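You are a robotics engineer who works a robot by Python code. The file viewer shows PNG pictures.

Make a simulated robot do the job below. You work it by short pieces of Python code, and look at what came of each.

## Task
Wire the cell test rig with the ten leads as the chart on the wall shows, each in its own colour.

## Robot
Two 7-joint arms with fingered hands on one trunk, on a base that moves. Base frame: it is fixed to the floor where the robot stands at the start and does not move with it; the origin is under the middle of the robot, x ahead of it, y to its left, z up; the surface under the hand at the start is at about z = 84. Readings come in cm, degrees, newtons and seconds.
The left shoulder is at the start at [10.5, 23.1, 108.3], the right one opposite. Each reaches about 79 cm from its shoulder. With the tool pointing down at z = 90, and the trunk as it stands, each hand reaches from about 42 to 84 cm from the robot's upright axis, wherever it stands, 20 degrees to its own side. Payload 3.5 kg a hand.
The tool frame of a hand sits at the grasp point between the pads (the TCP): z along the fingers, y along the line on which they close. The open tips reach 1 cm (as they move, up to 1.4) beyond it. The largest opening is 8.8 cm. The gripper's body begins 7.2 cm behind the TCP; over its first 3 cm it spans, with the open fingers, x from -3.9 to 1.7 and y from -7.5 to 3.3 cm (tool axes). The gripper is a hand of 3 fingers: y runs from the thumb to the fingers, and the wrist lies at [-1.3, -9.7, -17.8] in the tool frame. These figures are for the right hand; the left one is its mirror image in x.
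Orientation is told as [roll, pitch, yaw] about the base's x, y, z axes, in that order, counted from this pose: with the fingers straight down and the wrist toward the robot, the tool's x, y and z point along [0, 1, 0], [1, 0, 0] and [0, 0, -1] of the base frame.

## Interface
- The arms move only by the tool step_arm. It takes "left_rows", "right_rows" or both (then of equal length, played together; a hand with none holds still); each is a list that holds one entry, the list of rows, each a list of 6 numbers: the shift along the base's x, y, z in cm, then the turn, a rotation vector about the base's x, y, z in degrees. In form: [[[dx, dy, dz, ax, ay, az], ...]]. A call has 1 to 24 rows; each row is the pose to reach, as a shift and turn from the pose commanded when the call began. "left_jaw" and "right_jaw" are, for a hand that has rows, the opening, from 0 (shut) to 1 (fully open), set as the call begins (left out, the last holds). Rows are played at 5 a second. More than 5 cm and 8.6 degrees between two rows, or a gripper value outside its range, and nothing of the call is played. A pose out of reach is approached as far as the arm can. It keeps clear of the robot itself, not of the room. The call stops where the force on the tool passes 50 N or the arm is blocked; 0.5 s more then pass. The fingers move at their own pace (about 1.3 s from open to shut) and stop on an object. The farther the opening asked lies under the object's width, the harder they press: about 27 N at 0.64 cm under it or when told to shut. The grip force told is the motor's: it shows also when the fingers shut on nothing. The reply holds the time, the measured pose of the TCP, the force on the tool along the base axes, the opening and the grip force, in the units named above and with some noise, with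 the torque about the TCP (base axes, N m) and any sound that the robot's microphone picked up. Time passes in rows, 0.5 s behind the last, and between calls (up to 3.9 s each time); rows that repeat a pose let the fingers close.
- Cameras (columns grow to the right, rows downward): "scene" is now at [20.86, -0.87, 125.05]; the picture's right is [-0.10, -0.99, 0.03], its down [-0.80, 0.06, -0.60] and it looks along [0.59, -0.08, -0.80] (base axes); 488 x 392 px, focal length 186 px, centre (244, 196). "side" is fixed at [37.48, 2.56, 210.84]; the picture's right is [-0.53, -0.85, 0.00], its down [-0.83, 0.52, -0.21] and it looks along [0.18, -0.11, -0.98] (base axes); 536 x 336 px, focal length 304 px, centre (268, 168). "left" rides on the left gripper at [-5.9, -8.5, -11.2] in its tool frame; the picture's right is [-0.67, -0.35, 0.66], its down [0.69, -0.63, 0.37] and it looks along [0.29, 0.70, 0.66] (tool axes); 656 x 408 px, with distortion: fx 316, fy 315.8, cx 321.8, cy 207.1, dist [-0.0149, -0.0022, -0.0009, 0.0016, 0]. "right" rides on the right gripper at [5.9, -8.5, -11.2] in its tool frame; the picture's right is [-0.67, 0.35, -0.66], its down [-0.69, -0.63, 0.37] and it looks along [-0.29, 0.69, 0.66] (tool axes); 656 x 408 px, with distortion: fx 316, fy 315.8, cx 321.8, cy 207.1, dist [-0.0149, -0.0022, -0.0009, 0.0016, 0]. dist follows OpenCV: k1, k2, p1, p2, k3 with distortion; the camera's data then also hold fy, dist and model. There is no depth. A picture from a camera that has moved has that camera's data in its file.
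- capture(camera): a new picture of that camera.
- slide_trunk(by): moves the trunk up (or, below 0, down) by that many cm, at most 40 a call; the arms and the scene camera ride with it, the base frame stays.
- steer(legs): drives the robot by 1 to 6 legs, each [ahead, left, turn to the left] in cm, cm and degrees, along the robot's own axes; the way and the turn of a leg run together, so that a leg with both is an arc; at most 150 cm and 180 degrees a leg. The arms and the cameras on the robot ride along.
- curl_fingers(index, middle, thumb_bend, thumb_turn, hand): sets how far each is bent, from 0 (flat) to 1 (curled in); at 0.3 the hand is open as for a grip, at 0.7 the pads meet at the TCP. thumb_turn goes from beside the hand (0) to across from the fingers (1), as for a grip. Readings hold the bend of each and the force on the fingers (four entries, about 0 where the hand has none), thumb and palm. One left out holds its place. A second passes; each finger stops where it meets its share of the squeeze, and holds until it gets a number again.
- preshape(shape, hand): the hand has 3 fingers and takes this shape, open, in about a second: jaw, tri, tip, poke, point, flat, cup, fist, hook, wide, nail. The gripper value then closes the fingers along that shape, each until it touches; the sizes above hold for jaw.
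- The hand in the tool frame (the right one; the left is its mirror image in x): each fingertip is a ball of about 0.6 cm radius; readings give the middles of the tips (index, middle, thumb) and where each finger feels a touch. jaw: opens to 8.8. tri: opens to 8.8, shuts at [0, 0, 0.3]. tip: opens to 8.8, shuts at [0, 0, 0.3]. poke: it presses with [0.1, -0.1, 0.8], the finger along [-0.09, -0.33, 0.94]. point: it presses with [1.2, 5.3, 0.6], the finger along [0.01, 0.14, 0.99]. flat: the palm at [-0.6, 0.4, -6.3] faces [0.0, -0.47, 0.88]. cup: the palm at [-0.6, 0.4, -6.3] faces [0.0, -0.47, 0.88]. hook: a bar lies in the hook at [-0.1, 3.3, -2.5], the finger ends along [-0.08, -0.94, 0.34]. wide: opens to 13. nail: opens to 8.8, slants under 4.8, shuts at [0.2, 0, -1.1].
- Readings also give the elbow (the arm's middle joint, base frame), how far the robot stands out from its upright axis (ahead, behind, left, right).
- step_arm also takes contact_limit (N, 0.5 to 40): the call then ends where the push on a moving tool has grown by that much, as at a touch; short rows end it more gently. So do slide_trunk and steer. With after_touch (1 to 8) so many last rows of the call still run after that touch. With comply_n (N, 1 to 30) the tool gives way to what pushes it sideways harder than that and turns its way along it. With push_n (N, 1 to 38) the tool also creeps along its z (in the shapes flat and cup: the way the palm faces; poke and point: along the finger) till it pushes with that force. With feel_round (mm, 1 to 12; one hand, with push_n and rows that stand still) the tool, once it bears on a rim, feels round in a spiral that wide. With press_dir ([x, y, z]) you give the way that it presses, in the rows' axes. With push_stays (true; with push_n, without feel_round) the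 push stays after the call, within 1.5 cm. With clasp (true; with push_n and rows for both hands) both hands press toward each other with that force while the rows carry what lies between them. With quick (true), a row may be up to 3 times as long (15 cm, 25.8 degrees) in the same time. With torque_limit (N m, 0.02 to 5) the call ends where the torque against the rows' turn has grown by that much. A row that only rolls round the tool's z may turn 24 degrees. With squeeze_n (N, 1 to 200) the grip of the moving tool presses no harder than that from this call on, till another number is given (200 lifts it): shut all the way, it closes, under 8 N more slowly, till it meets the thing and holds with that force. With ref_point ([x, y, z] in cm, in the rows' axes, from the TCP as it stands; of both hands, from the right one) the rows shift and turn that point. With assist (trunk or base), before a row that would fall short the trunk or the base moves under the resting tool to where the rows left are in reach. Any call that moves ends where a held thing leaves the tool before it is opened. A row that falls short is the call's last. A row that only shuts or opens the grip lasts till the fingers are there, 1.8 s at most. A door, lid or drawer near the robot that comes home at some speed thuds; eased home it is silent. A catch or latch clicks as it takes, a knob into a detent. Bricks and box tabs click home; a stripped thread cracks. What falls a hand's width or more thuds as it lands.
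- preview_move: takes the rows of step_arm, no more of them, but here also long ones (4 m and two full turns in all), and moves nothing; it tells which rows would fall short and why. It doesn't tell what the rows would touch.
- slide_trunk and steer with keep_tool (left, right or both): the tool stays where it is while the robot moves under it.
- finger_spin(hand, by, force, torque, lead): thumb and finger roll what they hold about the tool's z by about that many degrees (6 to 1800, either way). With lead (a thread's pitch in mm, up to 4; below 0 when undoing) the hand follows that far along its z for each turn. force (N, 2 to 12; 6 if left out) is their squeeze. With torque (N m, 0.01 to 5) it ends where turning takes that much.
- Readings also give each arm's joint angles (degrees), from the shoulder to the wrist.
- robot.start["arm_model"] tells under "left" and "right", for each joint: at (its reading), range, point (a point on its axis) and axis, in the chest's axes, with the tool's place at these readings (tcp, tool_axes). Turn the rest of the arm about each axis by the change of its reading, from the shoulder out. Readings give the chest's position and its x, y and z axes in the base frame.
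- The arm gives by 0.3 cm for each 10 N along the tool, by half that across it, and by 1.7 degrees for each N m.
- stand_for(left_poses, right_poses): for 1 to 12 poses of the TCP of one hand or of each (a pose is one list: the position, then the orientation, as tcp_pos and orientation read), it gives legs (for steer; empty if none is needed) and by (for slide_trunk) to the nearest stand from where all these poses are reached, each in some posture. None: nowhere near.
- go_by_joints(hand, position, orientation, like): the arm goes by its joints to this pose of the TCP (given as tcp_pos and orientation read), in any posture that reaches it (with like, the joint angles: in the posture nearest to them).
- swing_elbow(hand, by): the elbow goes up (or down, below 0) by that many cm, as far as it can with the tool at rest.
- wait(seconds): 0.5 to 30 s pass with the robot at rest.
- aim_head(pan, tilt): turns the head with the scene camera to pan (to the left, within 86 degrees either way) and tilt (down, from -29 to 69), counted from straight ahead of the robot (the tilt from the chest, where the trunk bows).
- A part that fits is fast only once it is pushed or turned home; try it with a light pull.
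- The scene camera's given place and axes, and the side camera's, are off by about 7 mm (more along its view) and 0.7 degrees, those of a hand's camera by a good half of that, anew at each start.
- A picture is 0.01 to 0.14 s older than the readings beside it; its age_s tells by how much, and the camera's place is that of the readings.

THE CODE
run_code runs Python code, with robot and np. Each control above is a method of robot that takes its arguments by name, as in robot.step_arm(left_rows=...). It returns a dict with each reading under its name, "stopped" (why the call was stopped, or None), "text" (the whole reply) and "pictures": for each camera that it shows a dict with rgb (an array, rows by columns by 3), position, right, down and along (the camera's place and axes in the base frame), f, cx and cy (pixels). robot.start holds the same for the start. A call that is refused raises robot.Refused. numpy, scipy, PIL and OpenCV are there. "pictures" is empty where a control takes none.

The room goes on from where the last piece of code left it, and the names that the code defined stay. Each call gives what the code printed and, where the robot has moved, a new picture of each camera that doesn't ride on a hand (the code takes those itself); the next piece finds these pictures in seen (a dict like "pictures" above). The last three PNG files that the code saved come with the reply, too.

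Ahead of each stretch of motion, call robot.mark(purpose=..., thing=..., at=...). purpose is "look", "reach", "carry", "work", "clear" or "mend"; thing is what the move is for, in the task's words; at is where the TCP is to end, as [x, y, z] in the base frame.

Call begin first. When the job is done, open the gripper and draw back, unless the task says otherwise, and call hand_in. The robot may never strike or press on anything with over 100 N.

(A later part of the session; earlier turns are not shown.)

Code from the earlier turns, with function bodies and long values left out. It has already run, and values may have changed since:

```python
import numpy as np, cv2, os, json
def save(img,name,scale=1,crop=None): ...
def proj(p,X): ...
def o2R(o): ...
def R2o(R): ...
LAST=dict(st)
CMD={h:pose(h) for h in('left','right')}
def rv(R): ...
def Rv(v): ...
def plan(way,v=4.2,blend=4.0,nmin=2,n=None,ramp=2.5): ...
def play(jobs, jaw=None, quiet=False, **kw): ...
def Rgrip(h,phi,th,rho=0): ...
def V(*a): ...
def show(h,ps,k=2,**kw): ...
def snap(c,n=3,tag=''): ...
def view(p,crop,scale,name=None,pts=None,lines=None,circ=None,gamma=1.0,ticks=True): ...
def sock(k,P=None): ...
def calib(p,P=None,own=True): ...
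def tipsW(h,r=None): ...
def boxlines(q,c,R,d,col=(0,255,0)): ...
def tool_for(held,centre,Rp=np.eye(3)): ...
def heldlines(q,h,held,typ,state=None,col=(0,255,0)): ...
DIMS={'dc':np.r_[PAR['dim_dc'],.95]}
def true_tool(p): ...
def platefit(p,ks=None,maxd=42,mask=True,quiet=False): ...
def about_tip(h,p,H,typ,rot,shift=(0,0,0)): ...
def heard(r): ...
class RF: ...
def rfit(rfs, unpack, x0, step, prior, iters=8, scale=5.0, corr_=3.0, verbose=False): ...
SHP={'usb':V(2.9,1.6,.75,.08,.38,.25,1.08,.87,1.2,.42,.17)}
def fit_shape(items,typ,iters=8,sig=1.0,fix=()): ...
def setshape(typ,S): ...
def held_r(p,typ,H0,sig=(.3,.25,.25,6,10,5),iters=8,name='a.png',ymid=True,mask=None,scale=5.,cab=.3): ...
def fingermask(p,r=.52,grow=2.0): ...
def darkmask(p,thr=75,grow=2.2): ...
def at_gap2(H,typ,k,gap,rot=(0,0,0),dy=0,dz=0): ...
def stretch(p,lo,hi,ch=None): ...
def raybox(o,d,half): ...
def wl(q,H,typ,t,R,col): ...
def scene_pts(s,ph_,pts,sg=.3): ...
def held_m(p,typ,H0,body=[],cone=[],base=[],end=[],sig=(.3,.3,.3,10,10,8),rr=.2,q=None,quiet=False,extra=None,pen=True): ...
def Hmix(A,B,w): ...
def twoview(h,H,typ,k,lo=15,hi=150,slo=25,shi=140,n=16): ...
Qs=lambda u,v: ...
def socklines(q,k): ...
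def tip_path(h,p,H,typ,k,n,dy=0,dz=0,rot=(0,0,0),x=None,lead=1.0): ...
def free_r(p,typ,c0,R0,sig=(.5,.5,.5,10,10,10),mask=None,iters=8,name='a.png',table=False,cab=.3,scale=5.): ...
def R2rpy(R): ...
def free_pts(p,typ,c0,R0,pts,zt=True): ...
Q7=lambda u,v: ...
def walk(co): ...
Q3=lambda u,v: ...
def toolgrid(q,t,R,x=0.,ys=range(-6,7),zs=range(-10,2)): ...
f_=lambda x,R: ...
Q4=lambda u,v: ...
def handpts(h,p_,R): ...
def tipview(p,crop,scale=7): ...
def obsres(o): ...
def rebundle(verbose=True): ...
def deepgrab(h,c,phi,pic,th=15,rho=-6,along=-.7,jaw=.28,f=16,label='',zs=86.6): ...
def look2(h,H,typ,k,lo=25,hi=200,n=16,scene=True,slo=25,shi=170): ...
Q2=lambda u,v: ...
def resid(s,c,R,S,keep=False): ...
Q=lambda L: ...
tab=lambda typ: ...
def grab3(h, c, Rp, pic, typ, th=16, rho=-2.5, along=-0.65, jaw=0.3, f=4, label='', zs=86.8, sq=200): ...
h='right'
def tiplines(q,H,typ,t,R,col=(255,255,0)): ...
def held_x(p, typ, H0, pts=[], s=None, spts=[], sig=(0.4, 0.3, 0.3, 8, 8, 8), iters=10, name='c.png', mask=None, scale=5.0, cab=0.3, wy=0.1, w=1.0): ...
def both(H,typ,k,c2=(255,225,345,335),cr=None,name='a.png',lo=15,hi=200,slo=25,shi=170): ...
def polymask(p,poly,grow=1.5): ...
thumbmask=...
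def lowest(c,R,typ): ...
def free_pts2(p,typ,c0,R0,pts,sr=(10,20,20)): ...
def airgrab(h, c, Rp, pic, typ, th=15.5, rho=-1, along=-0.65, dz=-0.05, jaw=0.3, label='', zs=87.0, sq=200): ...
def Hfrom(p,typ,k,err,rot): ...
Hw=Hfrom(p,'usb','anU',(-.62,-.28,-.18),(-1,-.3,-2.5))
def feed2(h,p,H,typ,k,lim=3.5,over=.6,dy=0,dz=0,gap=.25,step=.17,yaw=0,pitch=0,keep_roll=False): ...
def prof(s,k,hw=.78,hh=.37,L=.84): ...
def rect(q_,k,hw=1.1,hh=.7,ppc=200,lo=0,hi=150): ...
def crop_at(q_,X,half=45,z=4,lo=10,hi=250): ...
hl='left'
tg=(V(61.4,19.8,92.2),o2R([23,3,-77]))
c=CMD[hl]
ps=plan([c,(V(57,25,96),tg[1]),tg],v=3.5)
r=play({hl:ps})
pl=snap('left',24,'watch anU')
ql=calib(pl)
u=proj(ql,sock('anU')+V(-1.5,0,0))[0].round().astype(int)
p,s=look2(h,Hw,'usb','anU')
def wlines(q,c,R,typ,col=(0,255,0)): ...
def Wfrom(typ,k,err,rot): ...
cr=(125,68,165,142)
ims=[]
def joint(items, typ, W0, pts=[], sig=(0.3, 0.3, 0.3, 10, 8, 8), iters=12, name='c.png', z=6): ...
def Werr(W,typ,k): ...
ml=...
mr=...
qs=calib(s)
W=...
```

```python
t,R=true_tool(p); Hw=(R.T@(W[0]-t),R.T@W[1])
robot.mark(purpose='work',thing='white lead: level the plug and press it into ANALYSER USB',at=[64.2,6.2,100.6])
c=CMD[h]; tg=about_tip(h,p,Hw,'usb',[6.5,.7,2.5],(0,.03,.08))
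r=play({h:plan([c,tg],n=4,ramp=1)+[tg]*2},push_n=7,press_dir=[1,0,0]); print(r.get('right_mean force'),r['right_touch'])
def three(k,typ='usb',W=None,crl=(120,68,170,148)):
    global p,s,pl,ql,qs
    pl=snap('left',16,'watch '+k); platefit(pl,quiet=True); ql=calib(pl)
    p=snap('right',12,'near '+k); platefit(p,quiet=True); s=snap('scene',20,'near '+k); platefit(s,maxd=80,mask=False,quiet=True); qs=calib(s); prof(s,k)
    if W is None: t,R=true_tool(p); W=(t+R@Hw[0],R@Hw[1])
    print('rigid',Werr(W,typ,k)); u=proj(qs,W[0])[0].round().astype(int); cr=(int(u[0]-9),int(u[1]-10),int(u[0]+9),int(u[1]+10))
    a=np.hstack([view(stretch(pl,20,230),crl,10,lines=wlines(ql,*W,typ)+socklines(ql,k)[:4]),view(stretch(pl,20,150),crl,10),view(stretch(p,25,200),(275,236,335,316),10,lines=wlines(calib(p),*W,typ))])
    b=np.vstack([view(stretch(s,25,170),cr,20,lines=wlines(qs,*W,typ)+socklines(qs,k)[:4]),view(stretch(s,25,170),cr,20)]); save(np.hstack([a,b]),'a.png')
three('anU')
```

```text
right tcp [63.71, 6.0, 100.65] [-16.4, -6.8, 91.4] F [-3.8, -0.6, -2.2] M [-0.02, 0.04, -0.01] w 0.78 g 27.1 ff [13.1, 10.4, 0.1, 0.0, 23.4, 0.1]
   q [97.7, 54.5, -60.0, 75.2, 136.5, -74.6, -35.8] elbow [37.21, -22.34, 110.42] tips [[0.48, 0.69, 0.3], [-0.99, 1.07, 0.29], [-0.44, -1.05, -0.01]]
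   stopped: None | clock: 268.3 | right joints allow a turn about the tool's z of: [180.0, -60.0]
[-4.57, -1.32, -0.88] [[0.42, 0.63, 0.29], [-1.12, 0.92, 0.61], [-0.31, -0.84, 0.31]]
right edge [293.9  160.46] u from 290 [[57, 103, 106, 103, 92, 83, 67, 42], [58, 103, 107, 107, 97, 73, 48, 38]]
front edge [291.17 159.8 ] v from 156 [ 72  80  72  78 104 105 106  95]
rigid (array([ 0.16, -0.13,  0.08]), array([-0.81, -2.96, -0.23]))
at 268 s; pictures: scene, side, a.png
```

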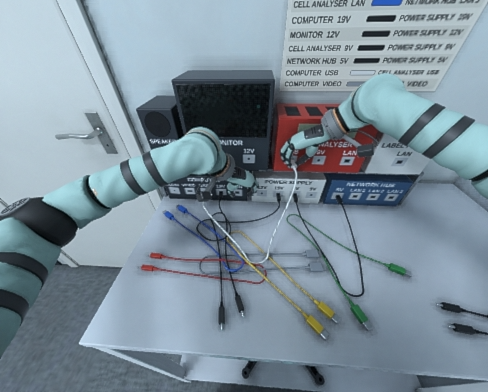

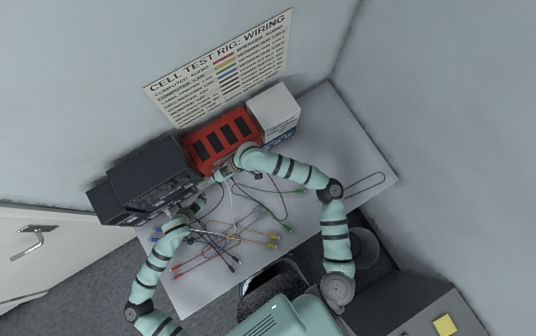

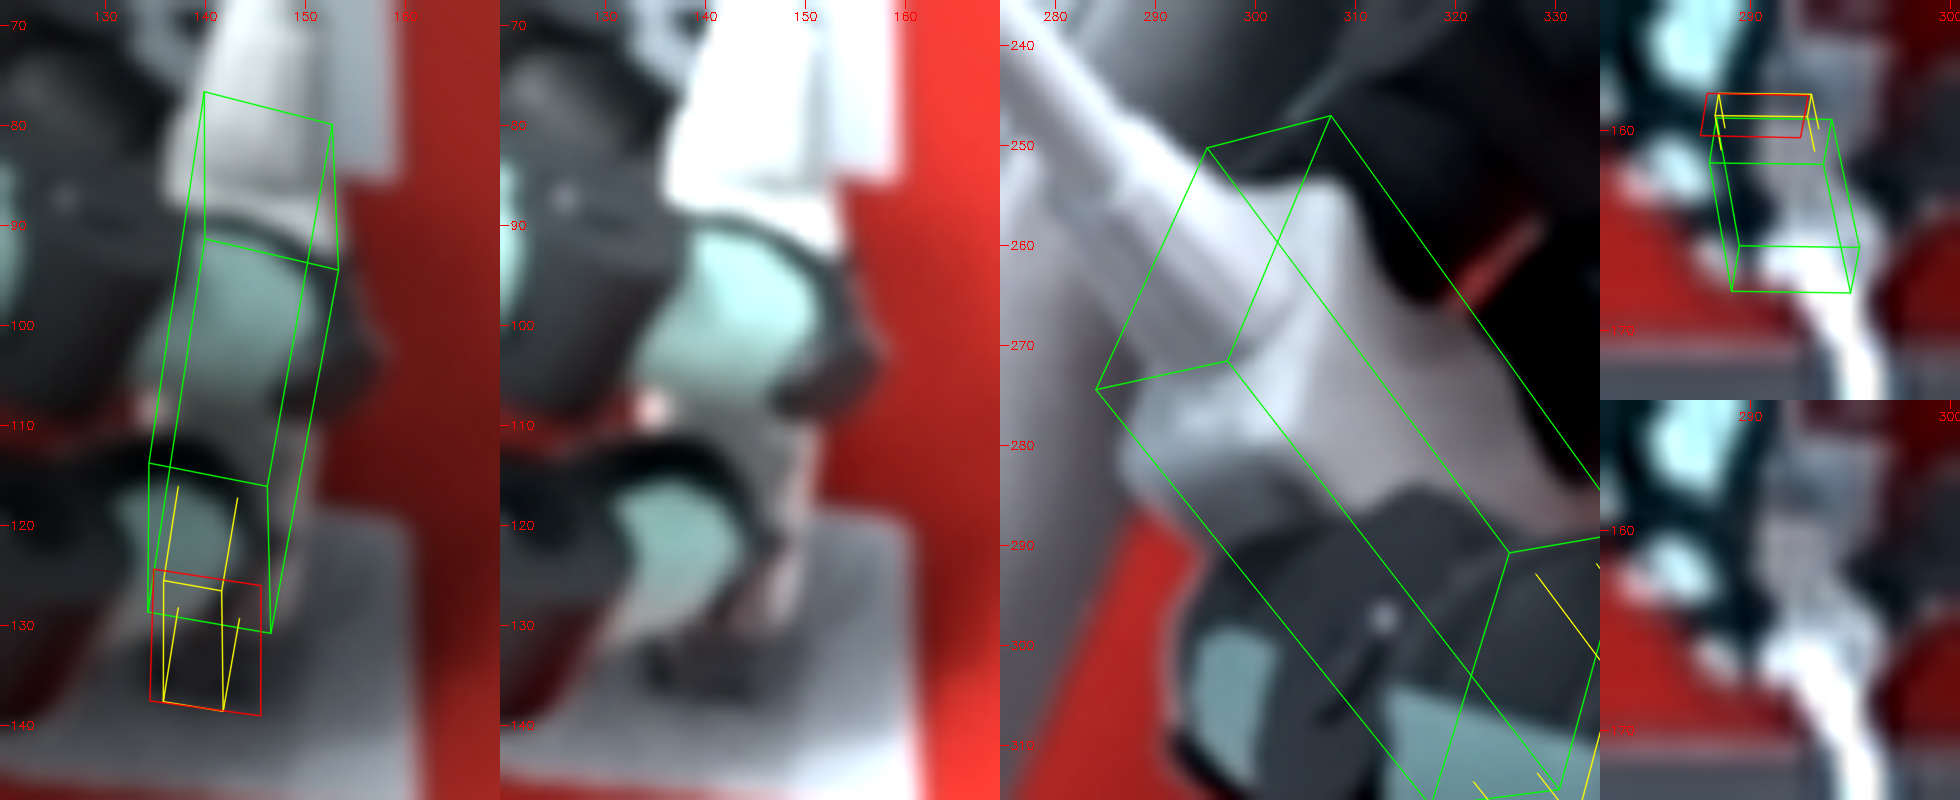

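```python
save(np.hstack([view(stretch(pl,15,235),(120,55,170,148),12),view(stretch(pl,30,110),(120,55,170,148),12),view(stretch(p,25,220),(272,230,338,323),12)]),'a.png')
ml=polymask(pl,[(120,84),(135,88),(141,89),(148,90),(154,95),(158,103),(151,110),(146,110),(138,110),(137,105),(132,106),(132,111),(140,111),(146,116),(148,122),(143,128),(133,133),(120,140)],1.0)
mr=polymask(p,[(308,250),(311,259),(315,266),(321,267),(326,274),(330,283),(345,286),(345,245)],1.5)|darkmask(p,70,2)|polymask(p,[(290,300),(294,292),(304,287),(310,286),(316,283),(323,288),(345,288),(345,330),(290,330)],2)
res=[]
for roll in(-10,-3,4,10):
    W=joint([(pl,ml),(p,mr)],'usb',Wfrom('usb','anU',(0.05,0,0),(roll,0,3)),pts=[(qs,(1.15,-.78,.37),(294.1,None),.3),(qs,(-1.5,0,0),(292.7,None),.3)],name='c%d.png'%len(res) if 0 else 'c.png',iters=10); print(Werr(W,'usb','anU')); res.append(W)
```

```text
change [-0.08  0.19  0.01  3.29 -3.    5.96] +- [0.01 0.01 0.   0.38 0.16 0.33] rms [10.2, 15.4] obs [-4.4 -0.2]
(array([-0.06,  0.44,  0.06]), array([-6.62, -2.39,  9.2 ]))
change [-0.08  0.18 -0.01 -3.67 -2.38  6.04] +- [0.01 0.01 0.   0.4  0.16 0.35] rms [10.4, 15.5] obs [-4.3 -0.1]
(array([-0.07,  0.43,  0.06]), array([-6.61, -2.32,  9.1 ]))
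change [-0.07  0.15 -0.01 -9.77 -2.    5.54] +- [0.01 0.01 0.   0.4  0.15 0.31] rms [10.3, 15.7] obs [-3.7  0. ]
(array([-0.05,  0.38,  0.08]), array([-5.72, -2.44,  8.45]))
change [ 0.1  -0.05 -0.03  1.33  1.25  5.34] +- [0.01 0.01 0.   0.41 0.17 0.31] rms [13.8, 15.1] obs [-1.   2.2]
(array([ 0.13,  0.18, -0.05]), array([11.29,  0.82,  8.44]))
at 268 s; pictures: a.png, c.png
```

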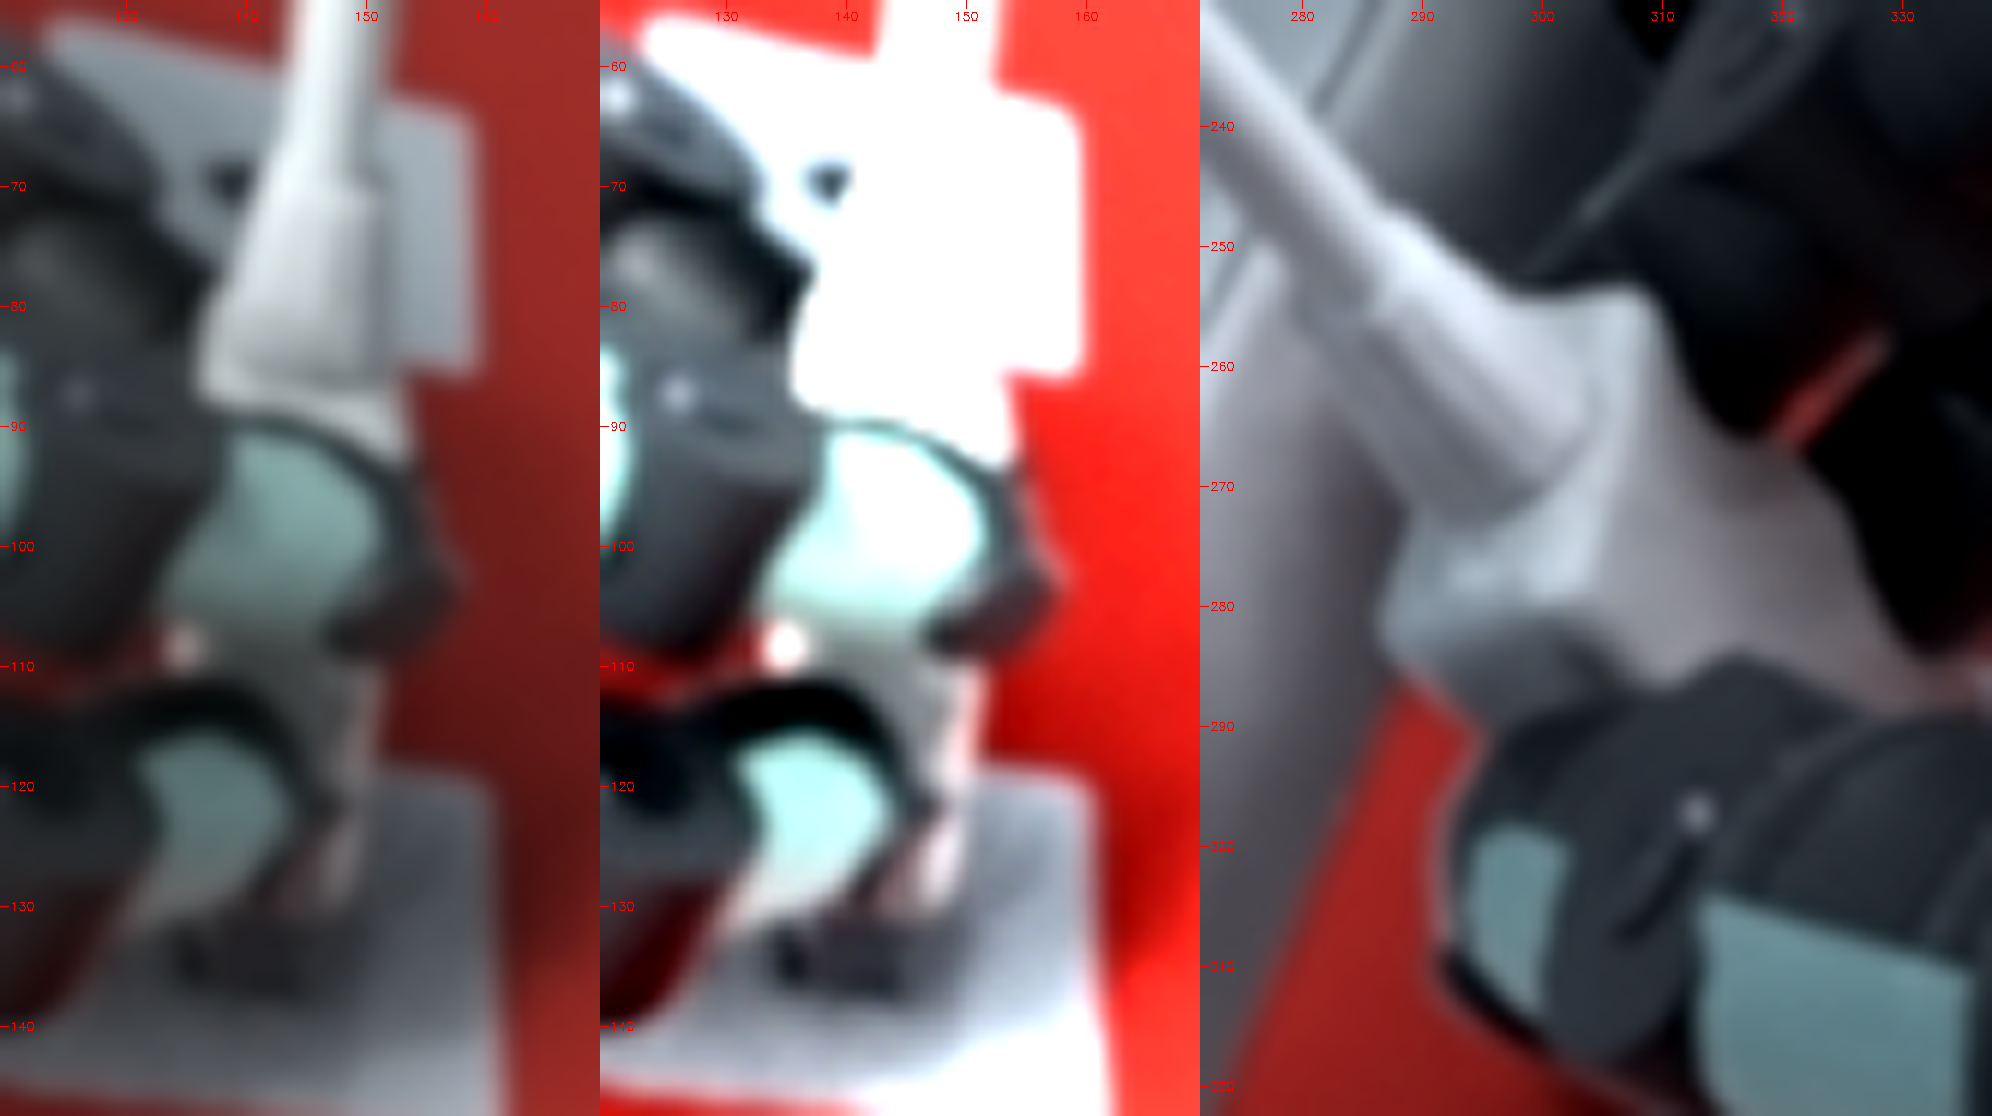

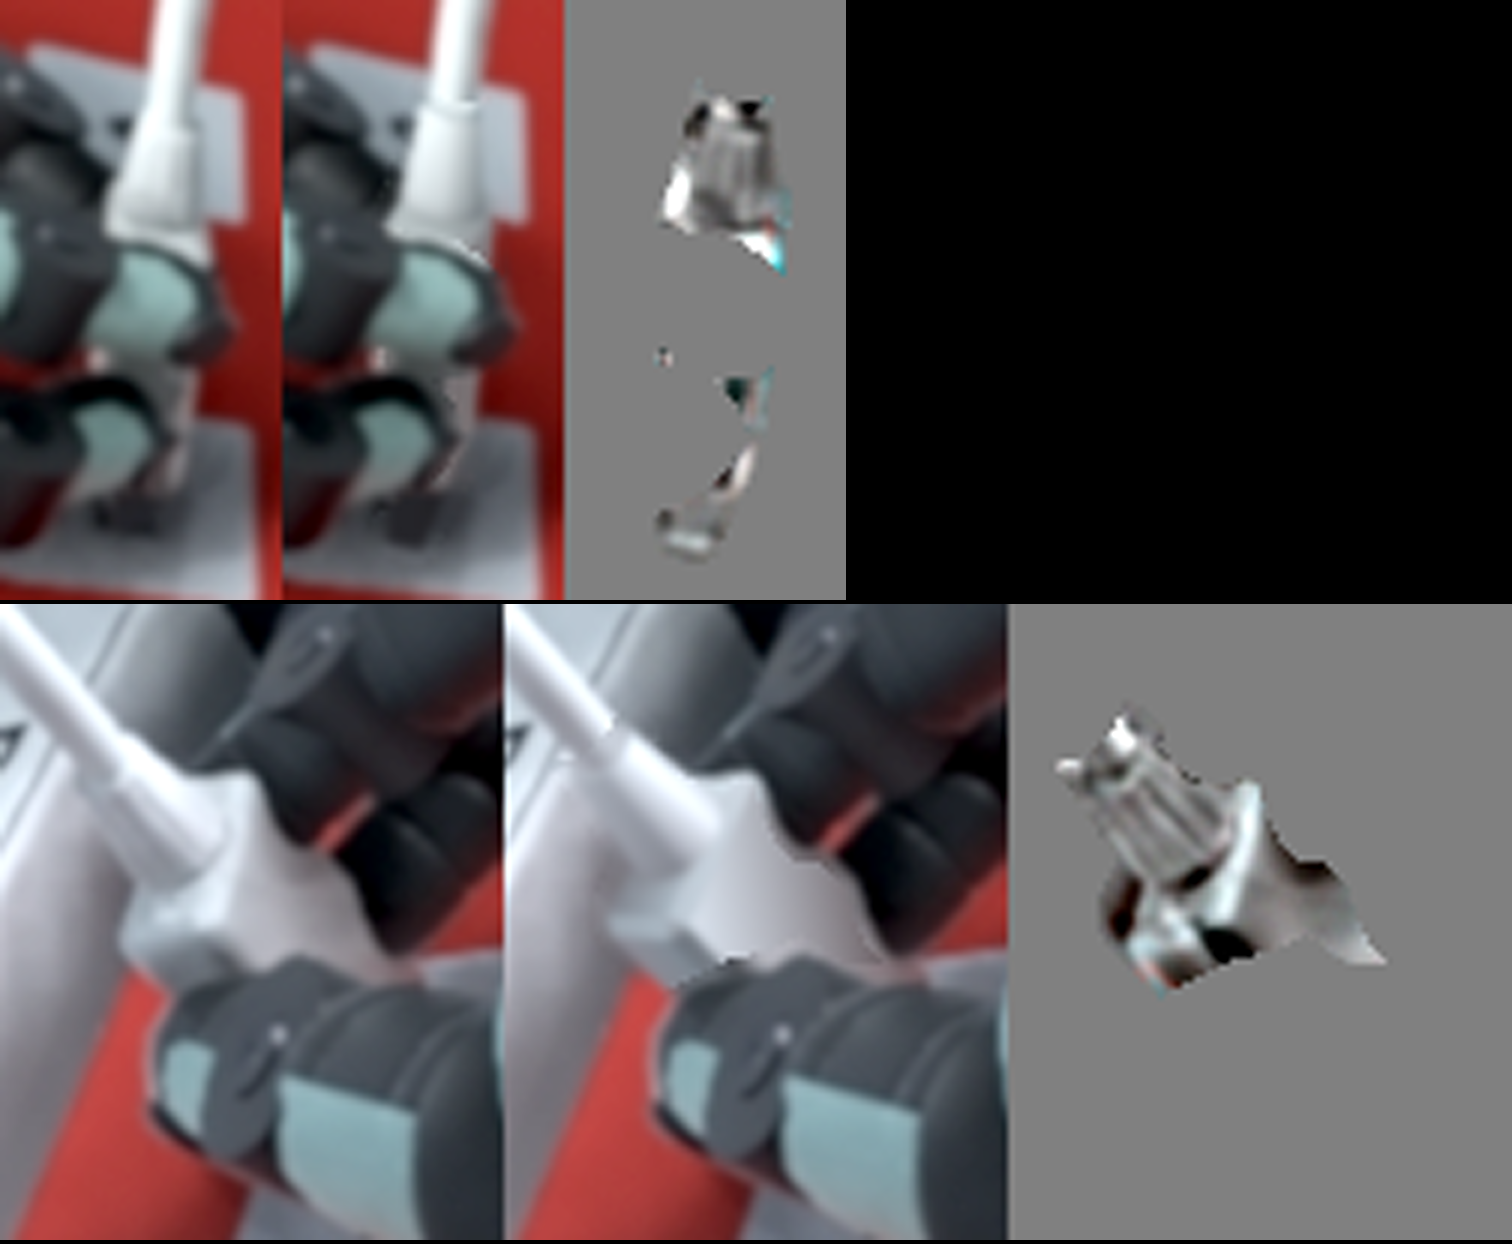

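```python
t,R=true_tool(p); W=Wfrom('usb','anU',(0.02,0.1,0.03),(-8,-2,7)); Hs=(R.T@(W[0]-t),R.T@W[1])
Rp=Rv([0,0,-84])@Rv([0,12,0]); cc=V(56.15,-6.55,84.9); tl,Rl=tool_for(Hs,cc,Rp); tl=tl+V(-.05,.2,.13); print(tl,R2o(Rl))
c=CMD[h]; ps=plan([c,(c[0]+V(-4,-.5,-.5),c[1]),(tl+V(.3,.8,4.5),Rl),(tl+V(0,0,.9),Rl)],v=3.4,blend=3)
show(h,ps,k=4)
robot.mark(purpose='mend',thing='white lead: lay the plug down to grip it anew',at=[round(float(x),1) for x in tl])
r=play({h:ps},jaw={h:0},squeeze_n=12); print(r['right_touch'])
p=snap(h,6,'lay white'); platefit(p,quiet=True)
save(view(stretch(p,10,230),(200,170,400,380),5,lines=heldlines(calib(p,own=False),h,Hs,'usb',p['state'])),'a.png')
```

```text
[56.01 -6.09 85.32] [ -1.74 -12.99  -3.02]
[59.5  4.9 99.6] [ 79.  51. -33.  91. 119. -87. -15.] 0.0 el [ 36. -24. 103.] wr [ 55.  -7. 116.]
[58.6  2.  96.8] [ 71.  59. -34. 106.  97. -75.  13.] 0.0 el [ 33. -29. 101.] wr [ 50.  -8. 112.]
[57.7 -1.  94. ] [ 68.  66. -40. 118.  76. -74.  50.] 0.0 el [ 31. -31. 102.] wr [ 46.  -8. 109.]
[56.7 -3.9 91.1] [ 68.  68. -47. 123.  66. -90.  88.] 0.0 el [ 30. -31. 102.] wr [ 43.  -6. 106.]
[56.  -6.1 86.2] [ 62.  66. -49. 124.  59. -96. 102.] 0.0 el [ 29. -32. 100.] wr [ 43.  -6. 101.]
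19 rows; max step 2.05 6.46 6.46
right tcp [56.07, -6.09, 86.3] [-1.8, -13.0, -3.1] F [0.1, -0.2, -0.8] M [-0.01, -0.03, 0.0] w 0.97 g 11.9 ff [6.2, 3.5, 0.0, 0.1, 9.5, 0.1]
   q [82.1, 73.3, -74.2, 125.1, 58.1, -85.8, 112.0] elbow [30.2, -31.45, 107.57] tips [[0.47, 0.84, 0.26], [-0.97, 1.02, 0.29], [-0.04, -1.1, 0.19]]
   stopped: None | clock: 273.3 | right joints allow a turn about the tool's z of: [40.0, -50.0]
[[0.46, 0.88, 0.25], [-0.95, 0.72, 0.17], [-0.05, -0.86, 0.09]]
at 273 s; pictures: scene, side, a.png
```

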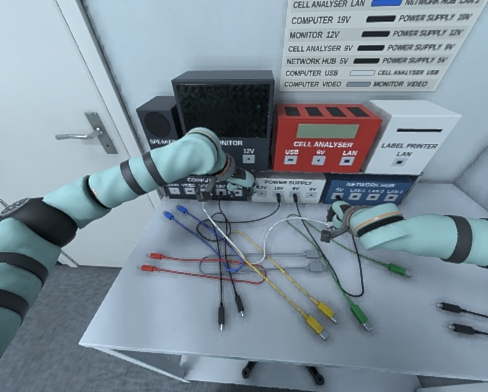

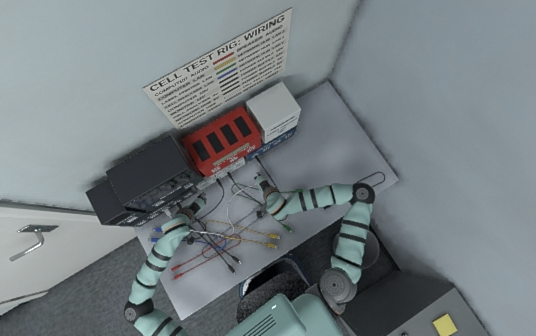

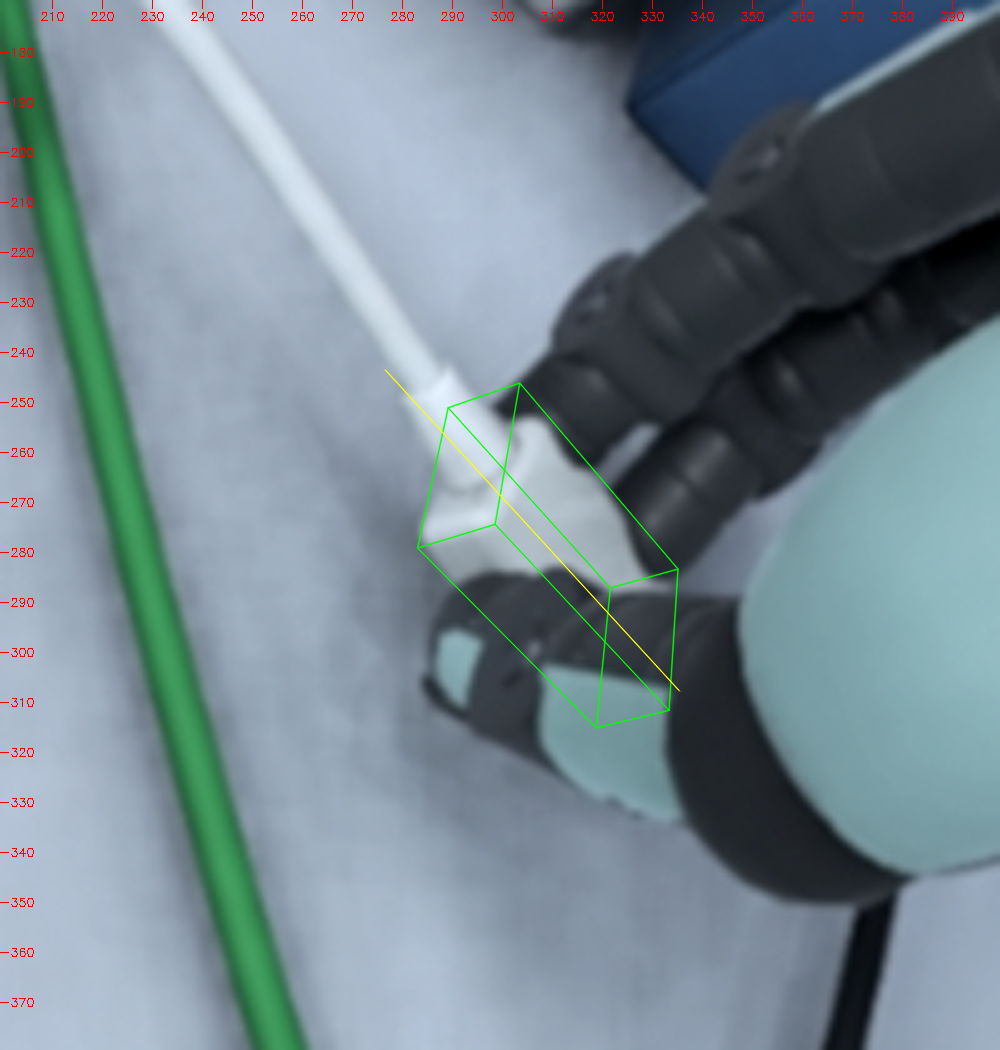

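```python
mr=polymask(p,[(306,250),(310,258),(315,263),(321,263),(325,274),(329,284),(345,286),(345,245)],1.5)|darkmask(p,70,2)
H0=(Hs[0],Hs[1]@Rv([10,0,-8]))
Hs2=held_x(p,'usb',H0,mask=mr,sig=(.4,.3,.3,12,10,10),wy=.2,iters=14); t,R=true_tool(p); print(t+R@Hs2[0],R2rpy(R@Hs2[1]))
```

```text
change [-0.03 -0.3   0.18  1.74  1.15 -1.2 ] +- [0.03 0.03 0.03 0.65 0.71 0.74] rms 4.3 obs []
  tips in plug [[-0.72, 1.07, -0.29], [0.67, 1.31, 0.08], [-0.14, -0.84, -0.18]] touch [[-0.71, 1.11, -0.27], [0.63, 1.01, 0.17], [-0.17, -0.61, -0.07]]
[55.89 -6.28 86.09] [  9.8   13.89 -93.34]
at 273 s; pictures: c.png
```

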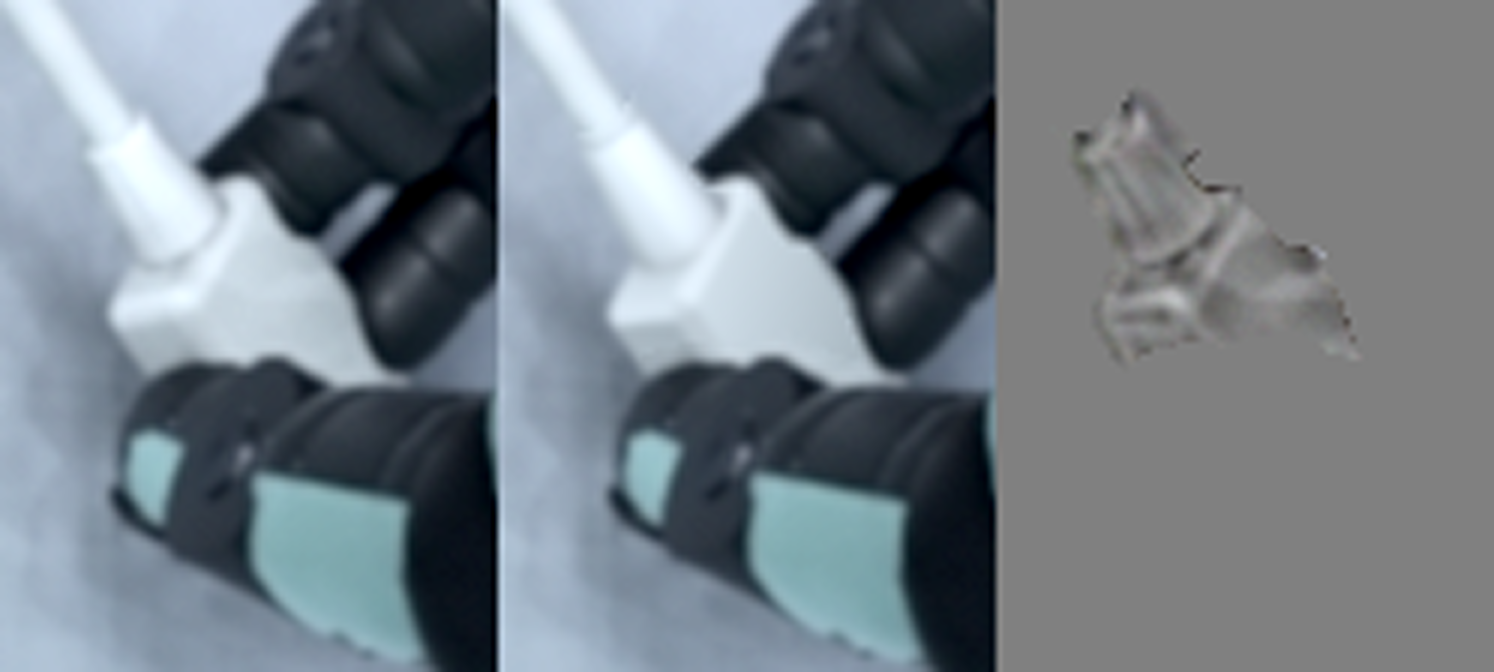

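```python
Rp=Rv([0,0,-89])@Rv([0,14,0]); cc=V(56.15,-6.55,84.86); tl,Rl=tool_for(Hs2,cc,Rp); tl=tl+CMD[h][0]-t; print(tl,R2o(Rl))
r=play({h:plan([CMD[h],(tl,Rl)],v=1.6,ramp=1)},quiet=True); print(r['right_wrist_force'],tipsW(h)[:,2])
c=CMD[h]; r=play({h:[c]*3},jaw={h:.3})
p=snap(h,12,'around white1'); platefit(p); t,R=true_tool(p)
save(view(stretch(p,10,230),(250,220,360,340),8,lines=wlines(calib(p),cc,Rp,'usb')),'a.png')
```

```text
[56.27 -6.34 84.95] [-1.42 -3.5   3.48]
[0.2, 0.8, 1.6] [84.8  84.93 84.76]
right tcp [56.31, -6.25, 85.12] [-1.3, -3.4, 3.5] F [0.8, 0.6, 3.6] M [0.0, 0.09, -0.01] w 2.72 g 0.0 ff [0.0, 0.0, 0.0, 0.0, 3.4, 0.1]
   q [83.8, 74.0, -74.2, 118.4, 68.9, -75.1, 93.8] elbow [30.52, -31.53, 108.18] tips [[0.5, 1.92, 0.26], [-1.04, 1.95, 0.41], [-0.04, -2.17, 0.28]]
   stopped: None | clock: 276.5 | right joints allow a turn about the tool's z of: [60.0, -150.0]
true-reading [ 0.02 -0.01  0.06] rot [ 0.11  0.08 -0.15] {'anL': (5, 0.07), 'cU': (3, 1.5), 'p5': (12, 0.23), 'p9': (20, 0.21)}
at 276 s; pictures: scene, side, a.png
```

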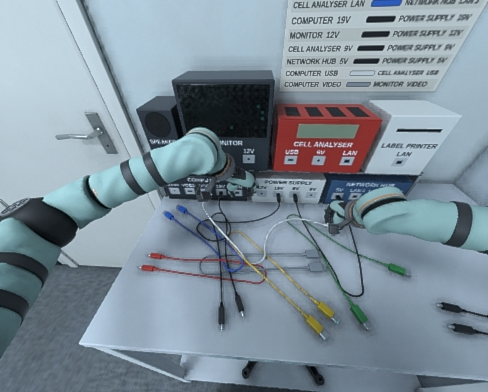

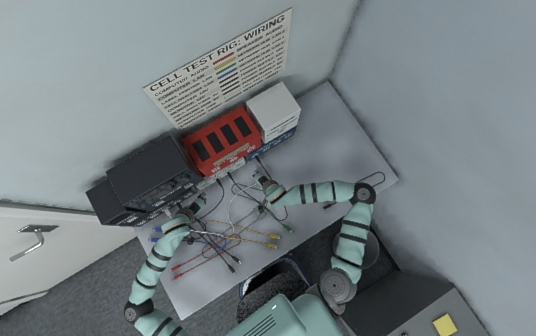

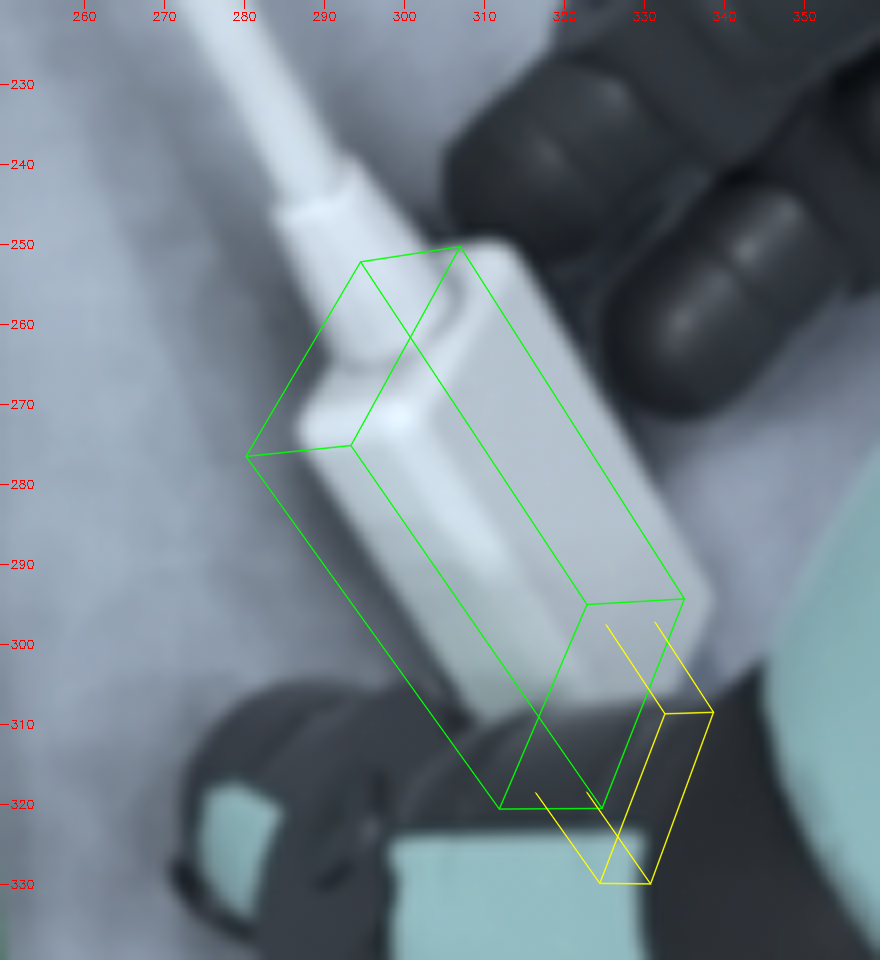

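```python
c,Rp=free_pts2(p,'usb',cc,Rp,{'brt':(299.8,272),'bru':(286.3,273),'blt':(312.3,249.5),'flt':(338.8,294),(-2.53,0,0):(288.5,242.5)},sr=(4,20,20))
mk=polymask(p,[(272,320),(278,307),(290,305),(308,310),(320,307),(338,306),(346,300),(360,300),(360,345),(272,345)],2)
c2,Rp2=free_r(p,'usb',c,Rp,mask=mk,sig=(.2,.2,.15,4,4,4),iters=10); print('low',lowest(c2,Rp2,'usb'), 'tips',((p_tips:=np.array(LAST['right_fingertips'])@R.T+t)-c2)@Rp2)
```

```text
[56.37 -6.71 84.92] [ -1.68  14.03 -91.47] [-0.4 -0.1  0.2  0.8  0.3 -0.8  0.   0.2 -0.  -0.2 -0.2 -0.3  0.  -0.1] +- [0.07 0.05 0.07 1.58 1.09 0.79]
centre [56.25 -6.64 85.06] rpy [  1.32  15.36 -89.94] change [-0.1  -0.12  0.11  2.62  1.33  1.48] +- [0.01 0.01 0.01 0.22 0.19 0.21] rms 5.5 lowest 84.26
low 84.27387603571852 tips [[-0.94  1.97 -0.34]
 [ 0.57  2.11 -0.04]
 [-0.11 -2.07 -0.28]]
at 276 s; pictures: a.png
```

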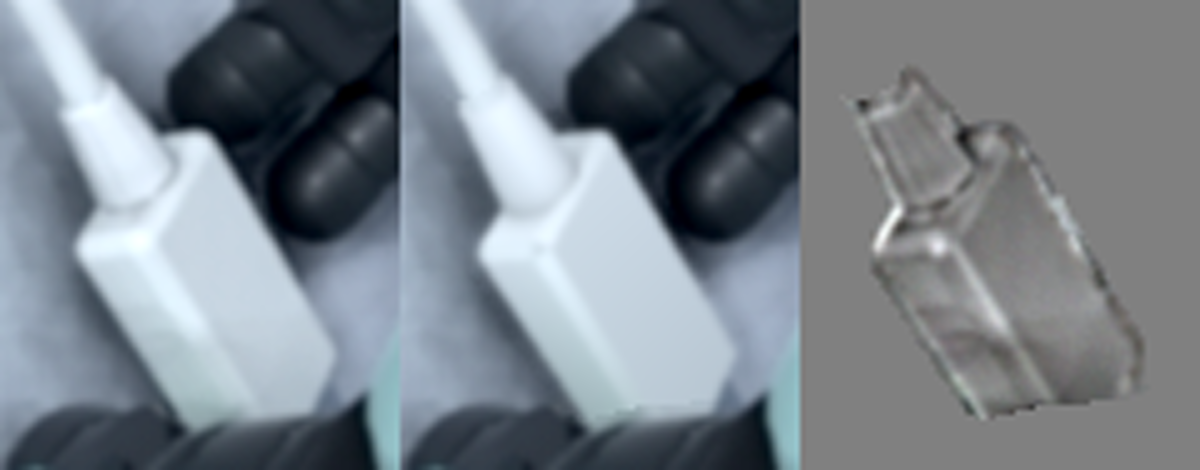

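```python
c3=(c+c2)/2; Rp3=Rv([0,0,-90.6])@Rv([0,14.8,0]); off=CMD[h][0]-t; off[2]=0.1
Rg=Rgrip(h,-90.6,16-14.8,-3); g=c3+Rp3@V(-.68,0,-.1)-Rg@V(0,-.08,.32)+off; print(g,CMD[h][0])
robot.mark(purpose='reach',thing='white lead: far plug, new grip',at=[round(float(x),1) for x in g])
r=play({h:[((CMD[h][0]+g)/2+V(0,0,.1),Rg),(g,Rg)]},quiet=True); print(r['right_wrist_force'],tipsW(h)[:,2])
c_=CMD[h]; r=play({h:[c_]*3},jaw={h:0},squeeze_n=16)
p=snap(h,12,'closed white1 d'); platefit(p,quiet=True); t,R=true_tool(p); H0=(R.T@(c3-t),R.T@Rp3)
Hw=held_x(p,'usb',H0,mask=darkmask(p,70,2),sig=(.2,.2,.15,5,5,5)); print(R2rpy(R@Hw[1]))
```

```text
[56.32 -6.06 85.49] [56.27 -6.34 84.95]
[-0.2, -0.1, -0.8] [85.3  85.19 85.07]
right tcp [56.4, -5.98, 85.45] [-1.3, -3.1, -0.6] F [-0.1, 0.8, -0.4] M [-0.02, -0.03, 0.01] w 0.92 g 16.2 ff [10.0, 5.3, 0.0, 0.0, 15.1, 0.1]
   q [85.0, 72.6, -74.4, 118.4, 70.7, -80.0, 99.6] elbow [30.49, -30.87, 108.16] tips [[0.43, 1.12, 0.27], [-0.93, 1.1, 0.44], [0.08, -1.2, 0.3]]
   stopped: None | clock: 278.5 | right joints allow a turn about the tool's z of: [50.0, -150.0]
change [-0.16 -0.01 -0.1   2.14  6.91  5.46] +- [0.02 0.02 0.02 1.1  0.54 0.6 ] rms 4.2 obs []
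  tips in plug [[-0.88, 1.33, -0.03], [0.43, 1.2, 0.35], [-0.72, -1.01, 0.03]] touch [[-0.98, 0.91, -0.09], [0.37, 0.84, 0.33], [-0.67, -0.76, 0.01]]
[  4.02  21.52 -84.6 ]
at 279 s; pictures: scene, side, c.png
```

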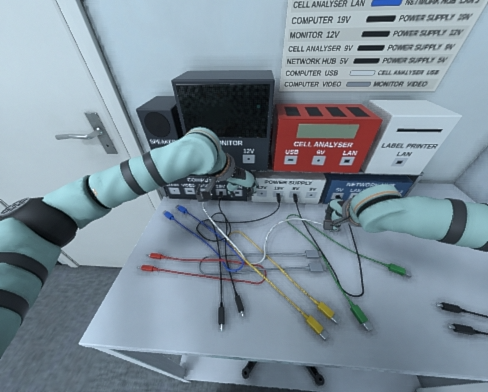

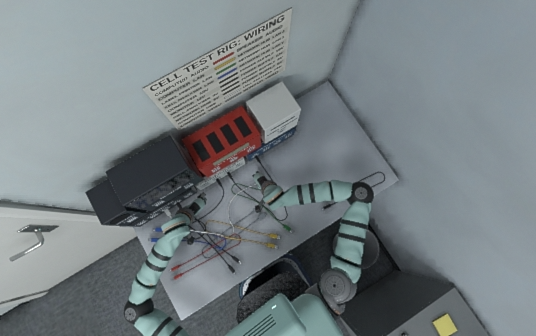

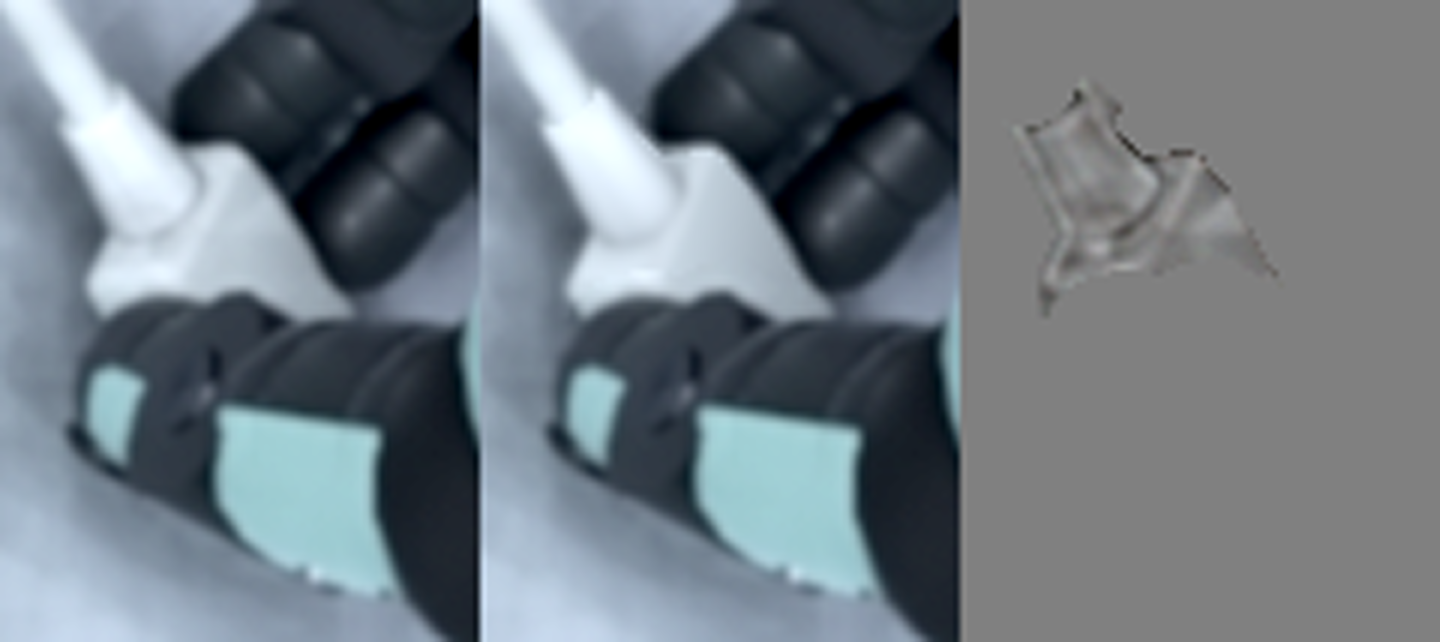

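```python
Hw=(H0[0]+H0[1]@V(-.08,0,-.02),H0[1]@Rv([0,1.5,1.]))
tg=at_gap2(Hw,'usb','anU',.5); tg=(tg[0]+V(-.1,.2,.2),tg[1]); print(tg[0],R2o(tg[1])); c=CMD[h]
mid=(tg[0]+V(-4.5,-2.5,-2),Rv([0,0,-12])@tg[1])
ps=plan([c,(c[0]+V(0,0,3),c[1]),mid,(tg[0]+V(-1.5,0,0),tg[1]),tg],v=3.6,blend=2.5)
robot.mark(purpose='carry',thing='white lead: plug to ANALYSER USB',at=[round(float(x),1) for x in tg[0]])
r=play({h:ps}); print(r['right_touch'])
three('anU',crl=(120,62,170,142))
```

```text
[ 62.6    6.51 101.08] [-17.69  -3.12  89.88]
right tcp [62.73, 6.58, 101.15] [-17.7, -3.3, 90.0] F [0.1, -0.8, 0.1] M [0.01, 0.01, 0.02] w 0.86 g 15.7 ff [10.5, 5.5, 0.1, 0.0, 16.2, 0.0]
   q [97.8, 54.4, -58.1, 79.9, 129.8, -76.0, -28.2] elbow [37.24, -22.4, 110.65] tips [[0.43, 1.12, 0.27], [-0.93, 1.1, 0.44], [0.08, -1.2, 0.3]]
   stopped: None | clock: 282.5 | right joints allow a turn about the tool's z of: [180.0, -70.0]
[[0.5, 0.84, 0.29], [-0.95, 0.72, 0.53], [0.0, -1.0, 0.29]]
right edge [293.97 160.39] u from 290 [[84, 81, 76, 78, 95, 102, 86, 51], [125, 125, 124, 102, 98, 101, 74, 47]]
front edge [291.23 159.72] v from 156 [ 92  91  71  37  78 124 125 126]
rigid (array([-0.51,  0.32,  0.26]), array([ 0.1 , -0.06, -0.02]))
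at 283 s; pictures: scene, side, a.png
```

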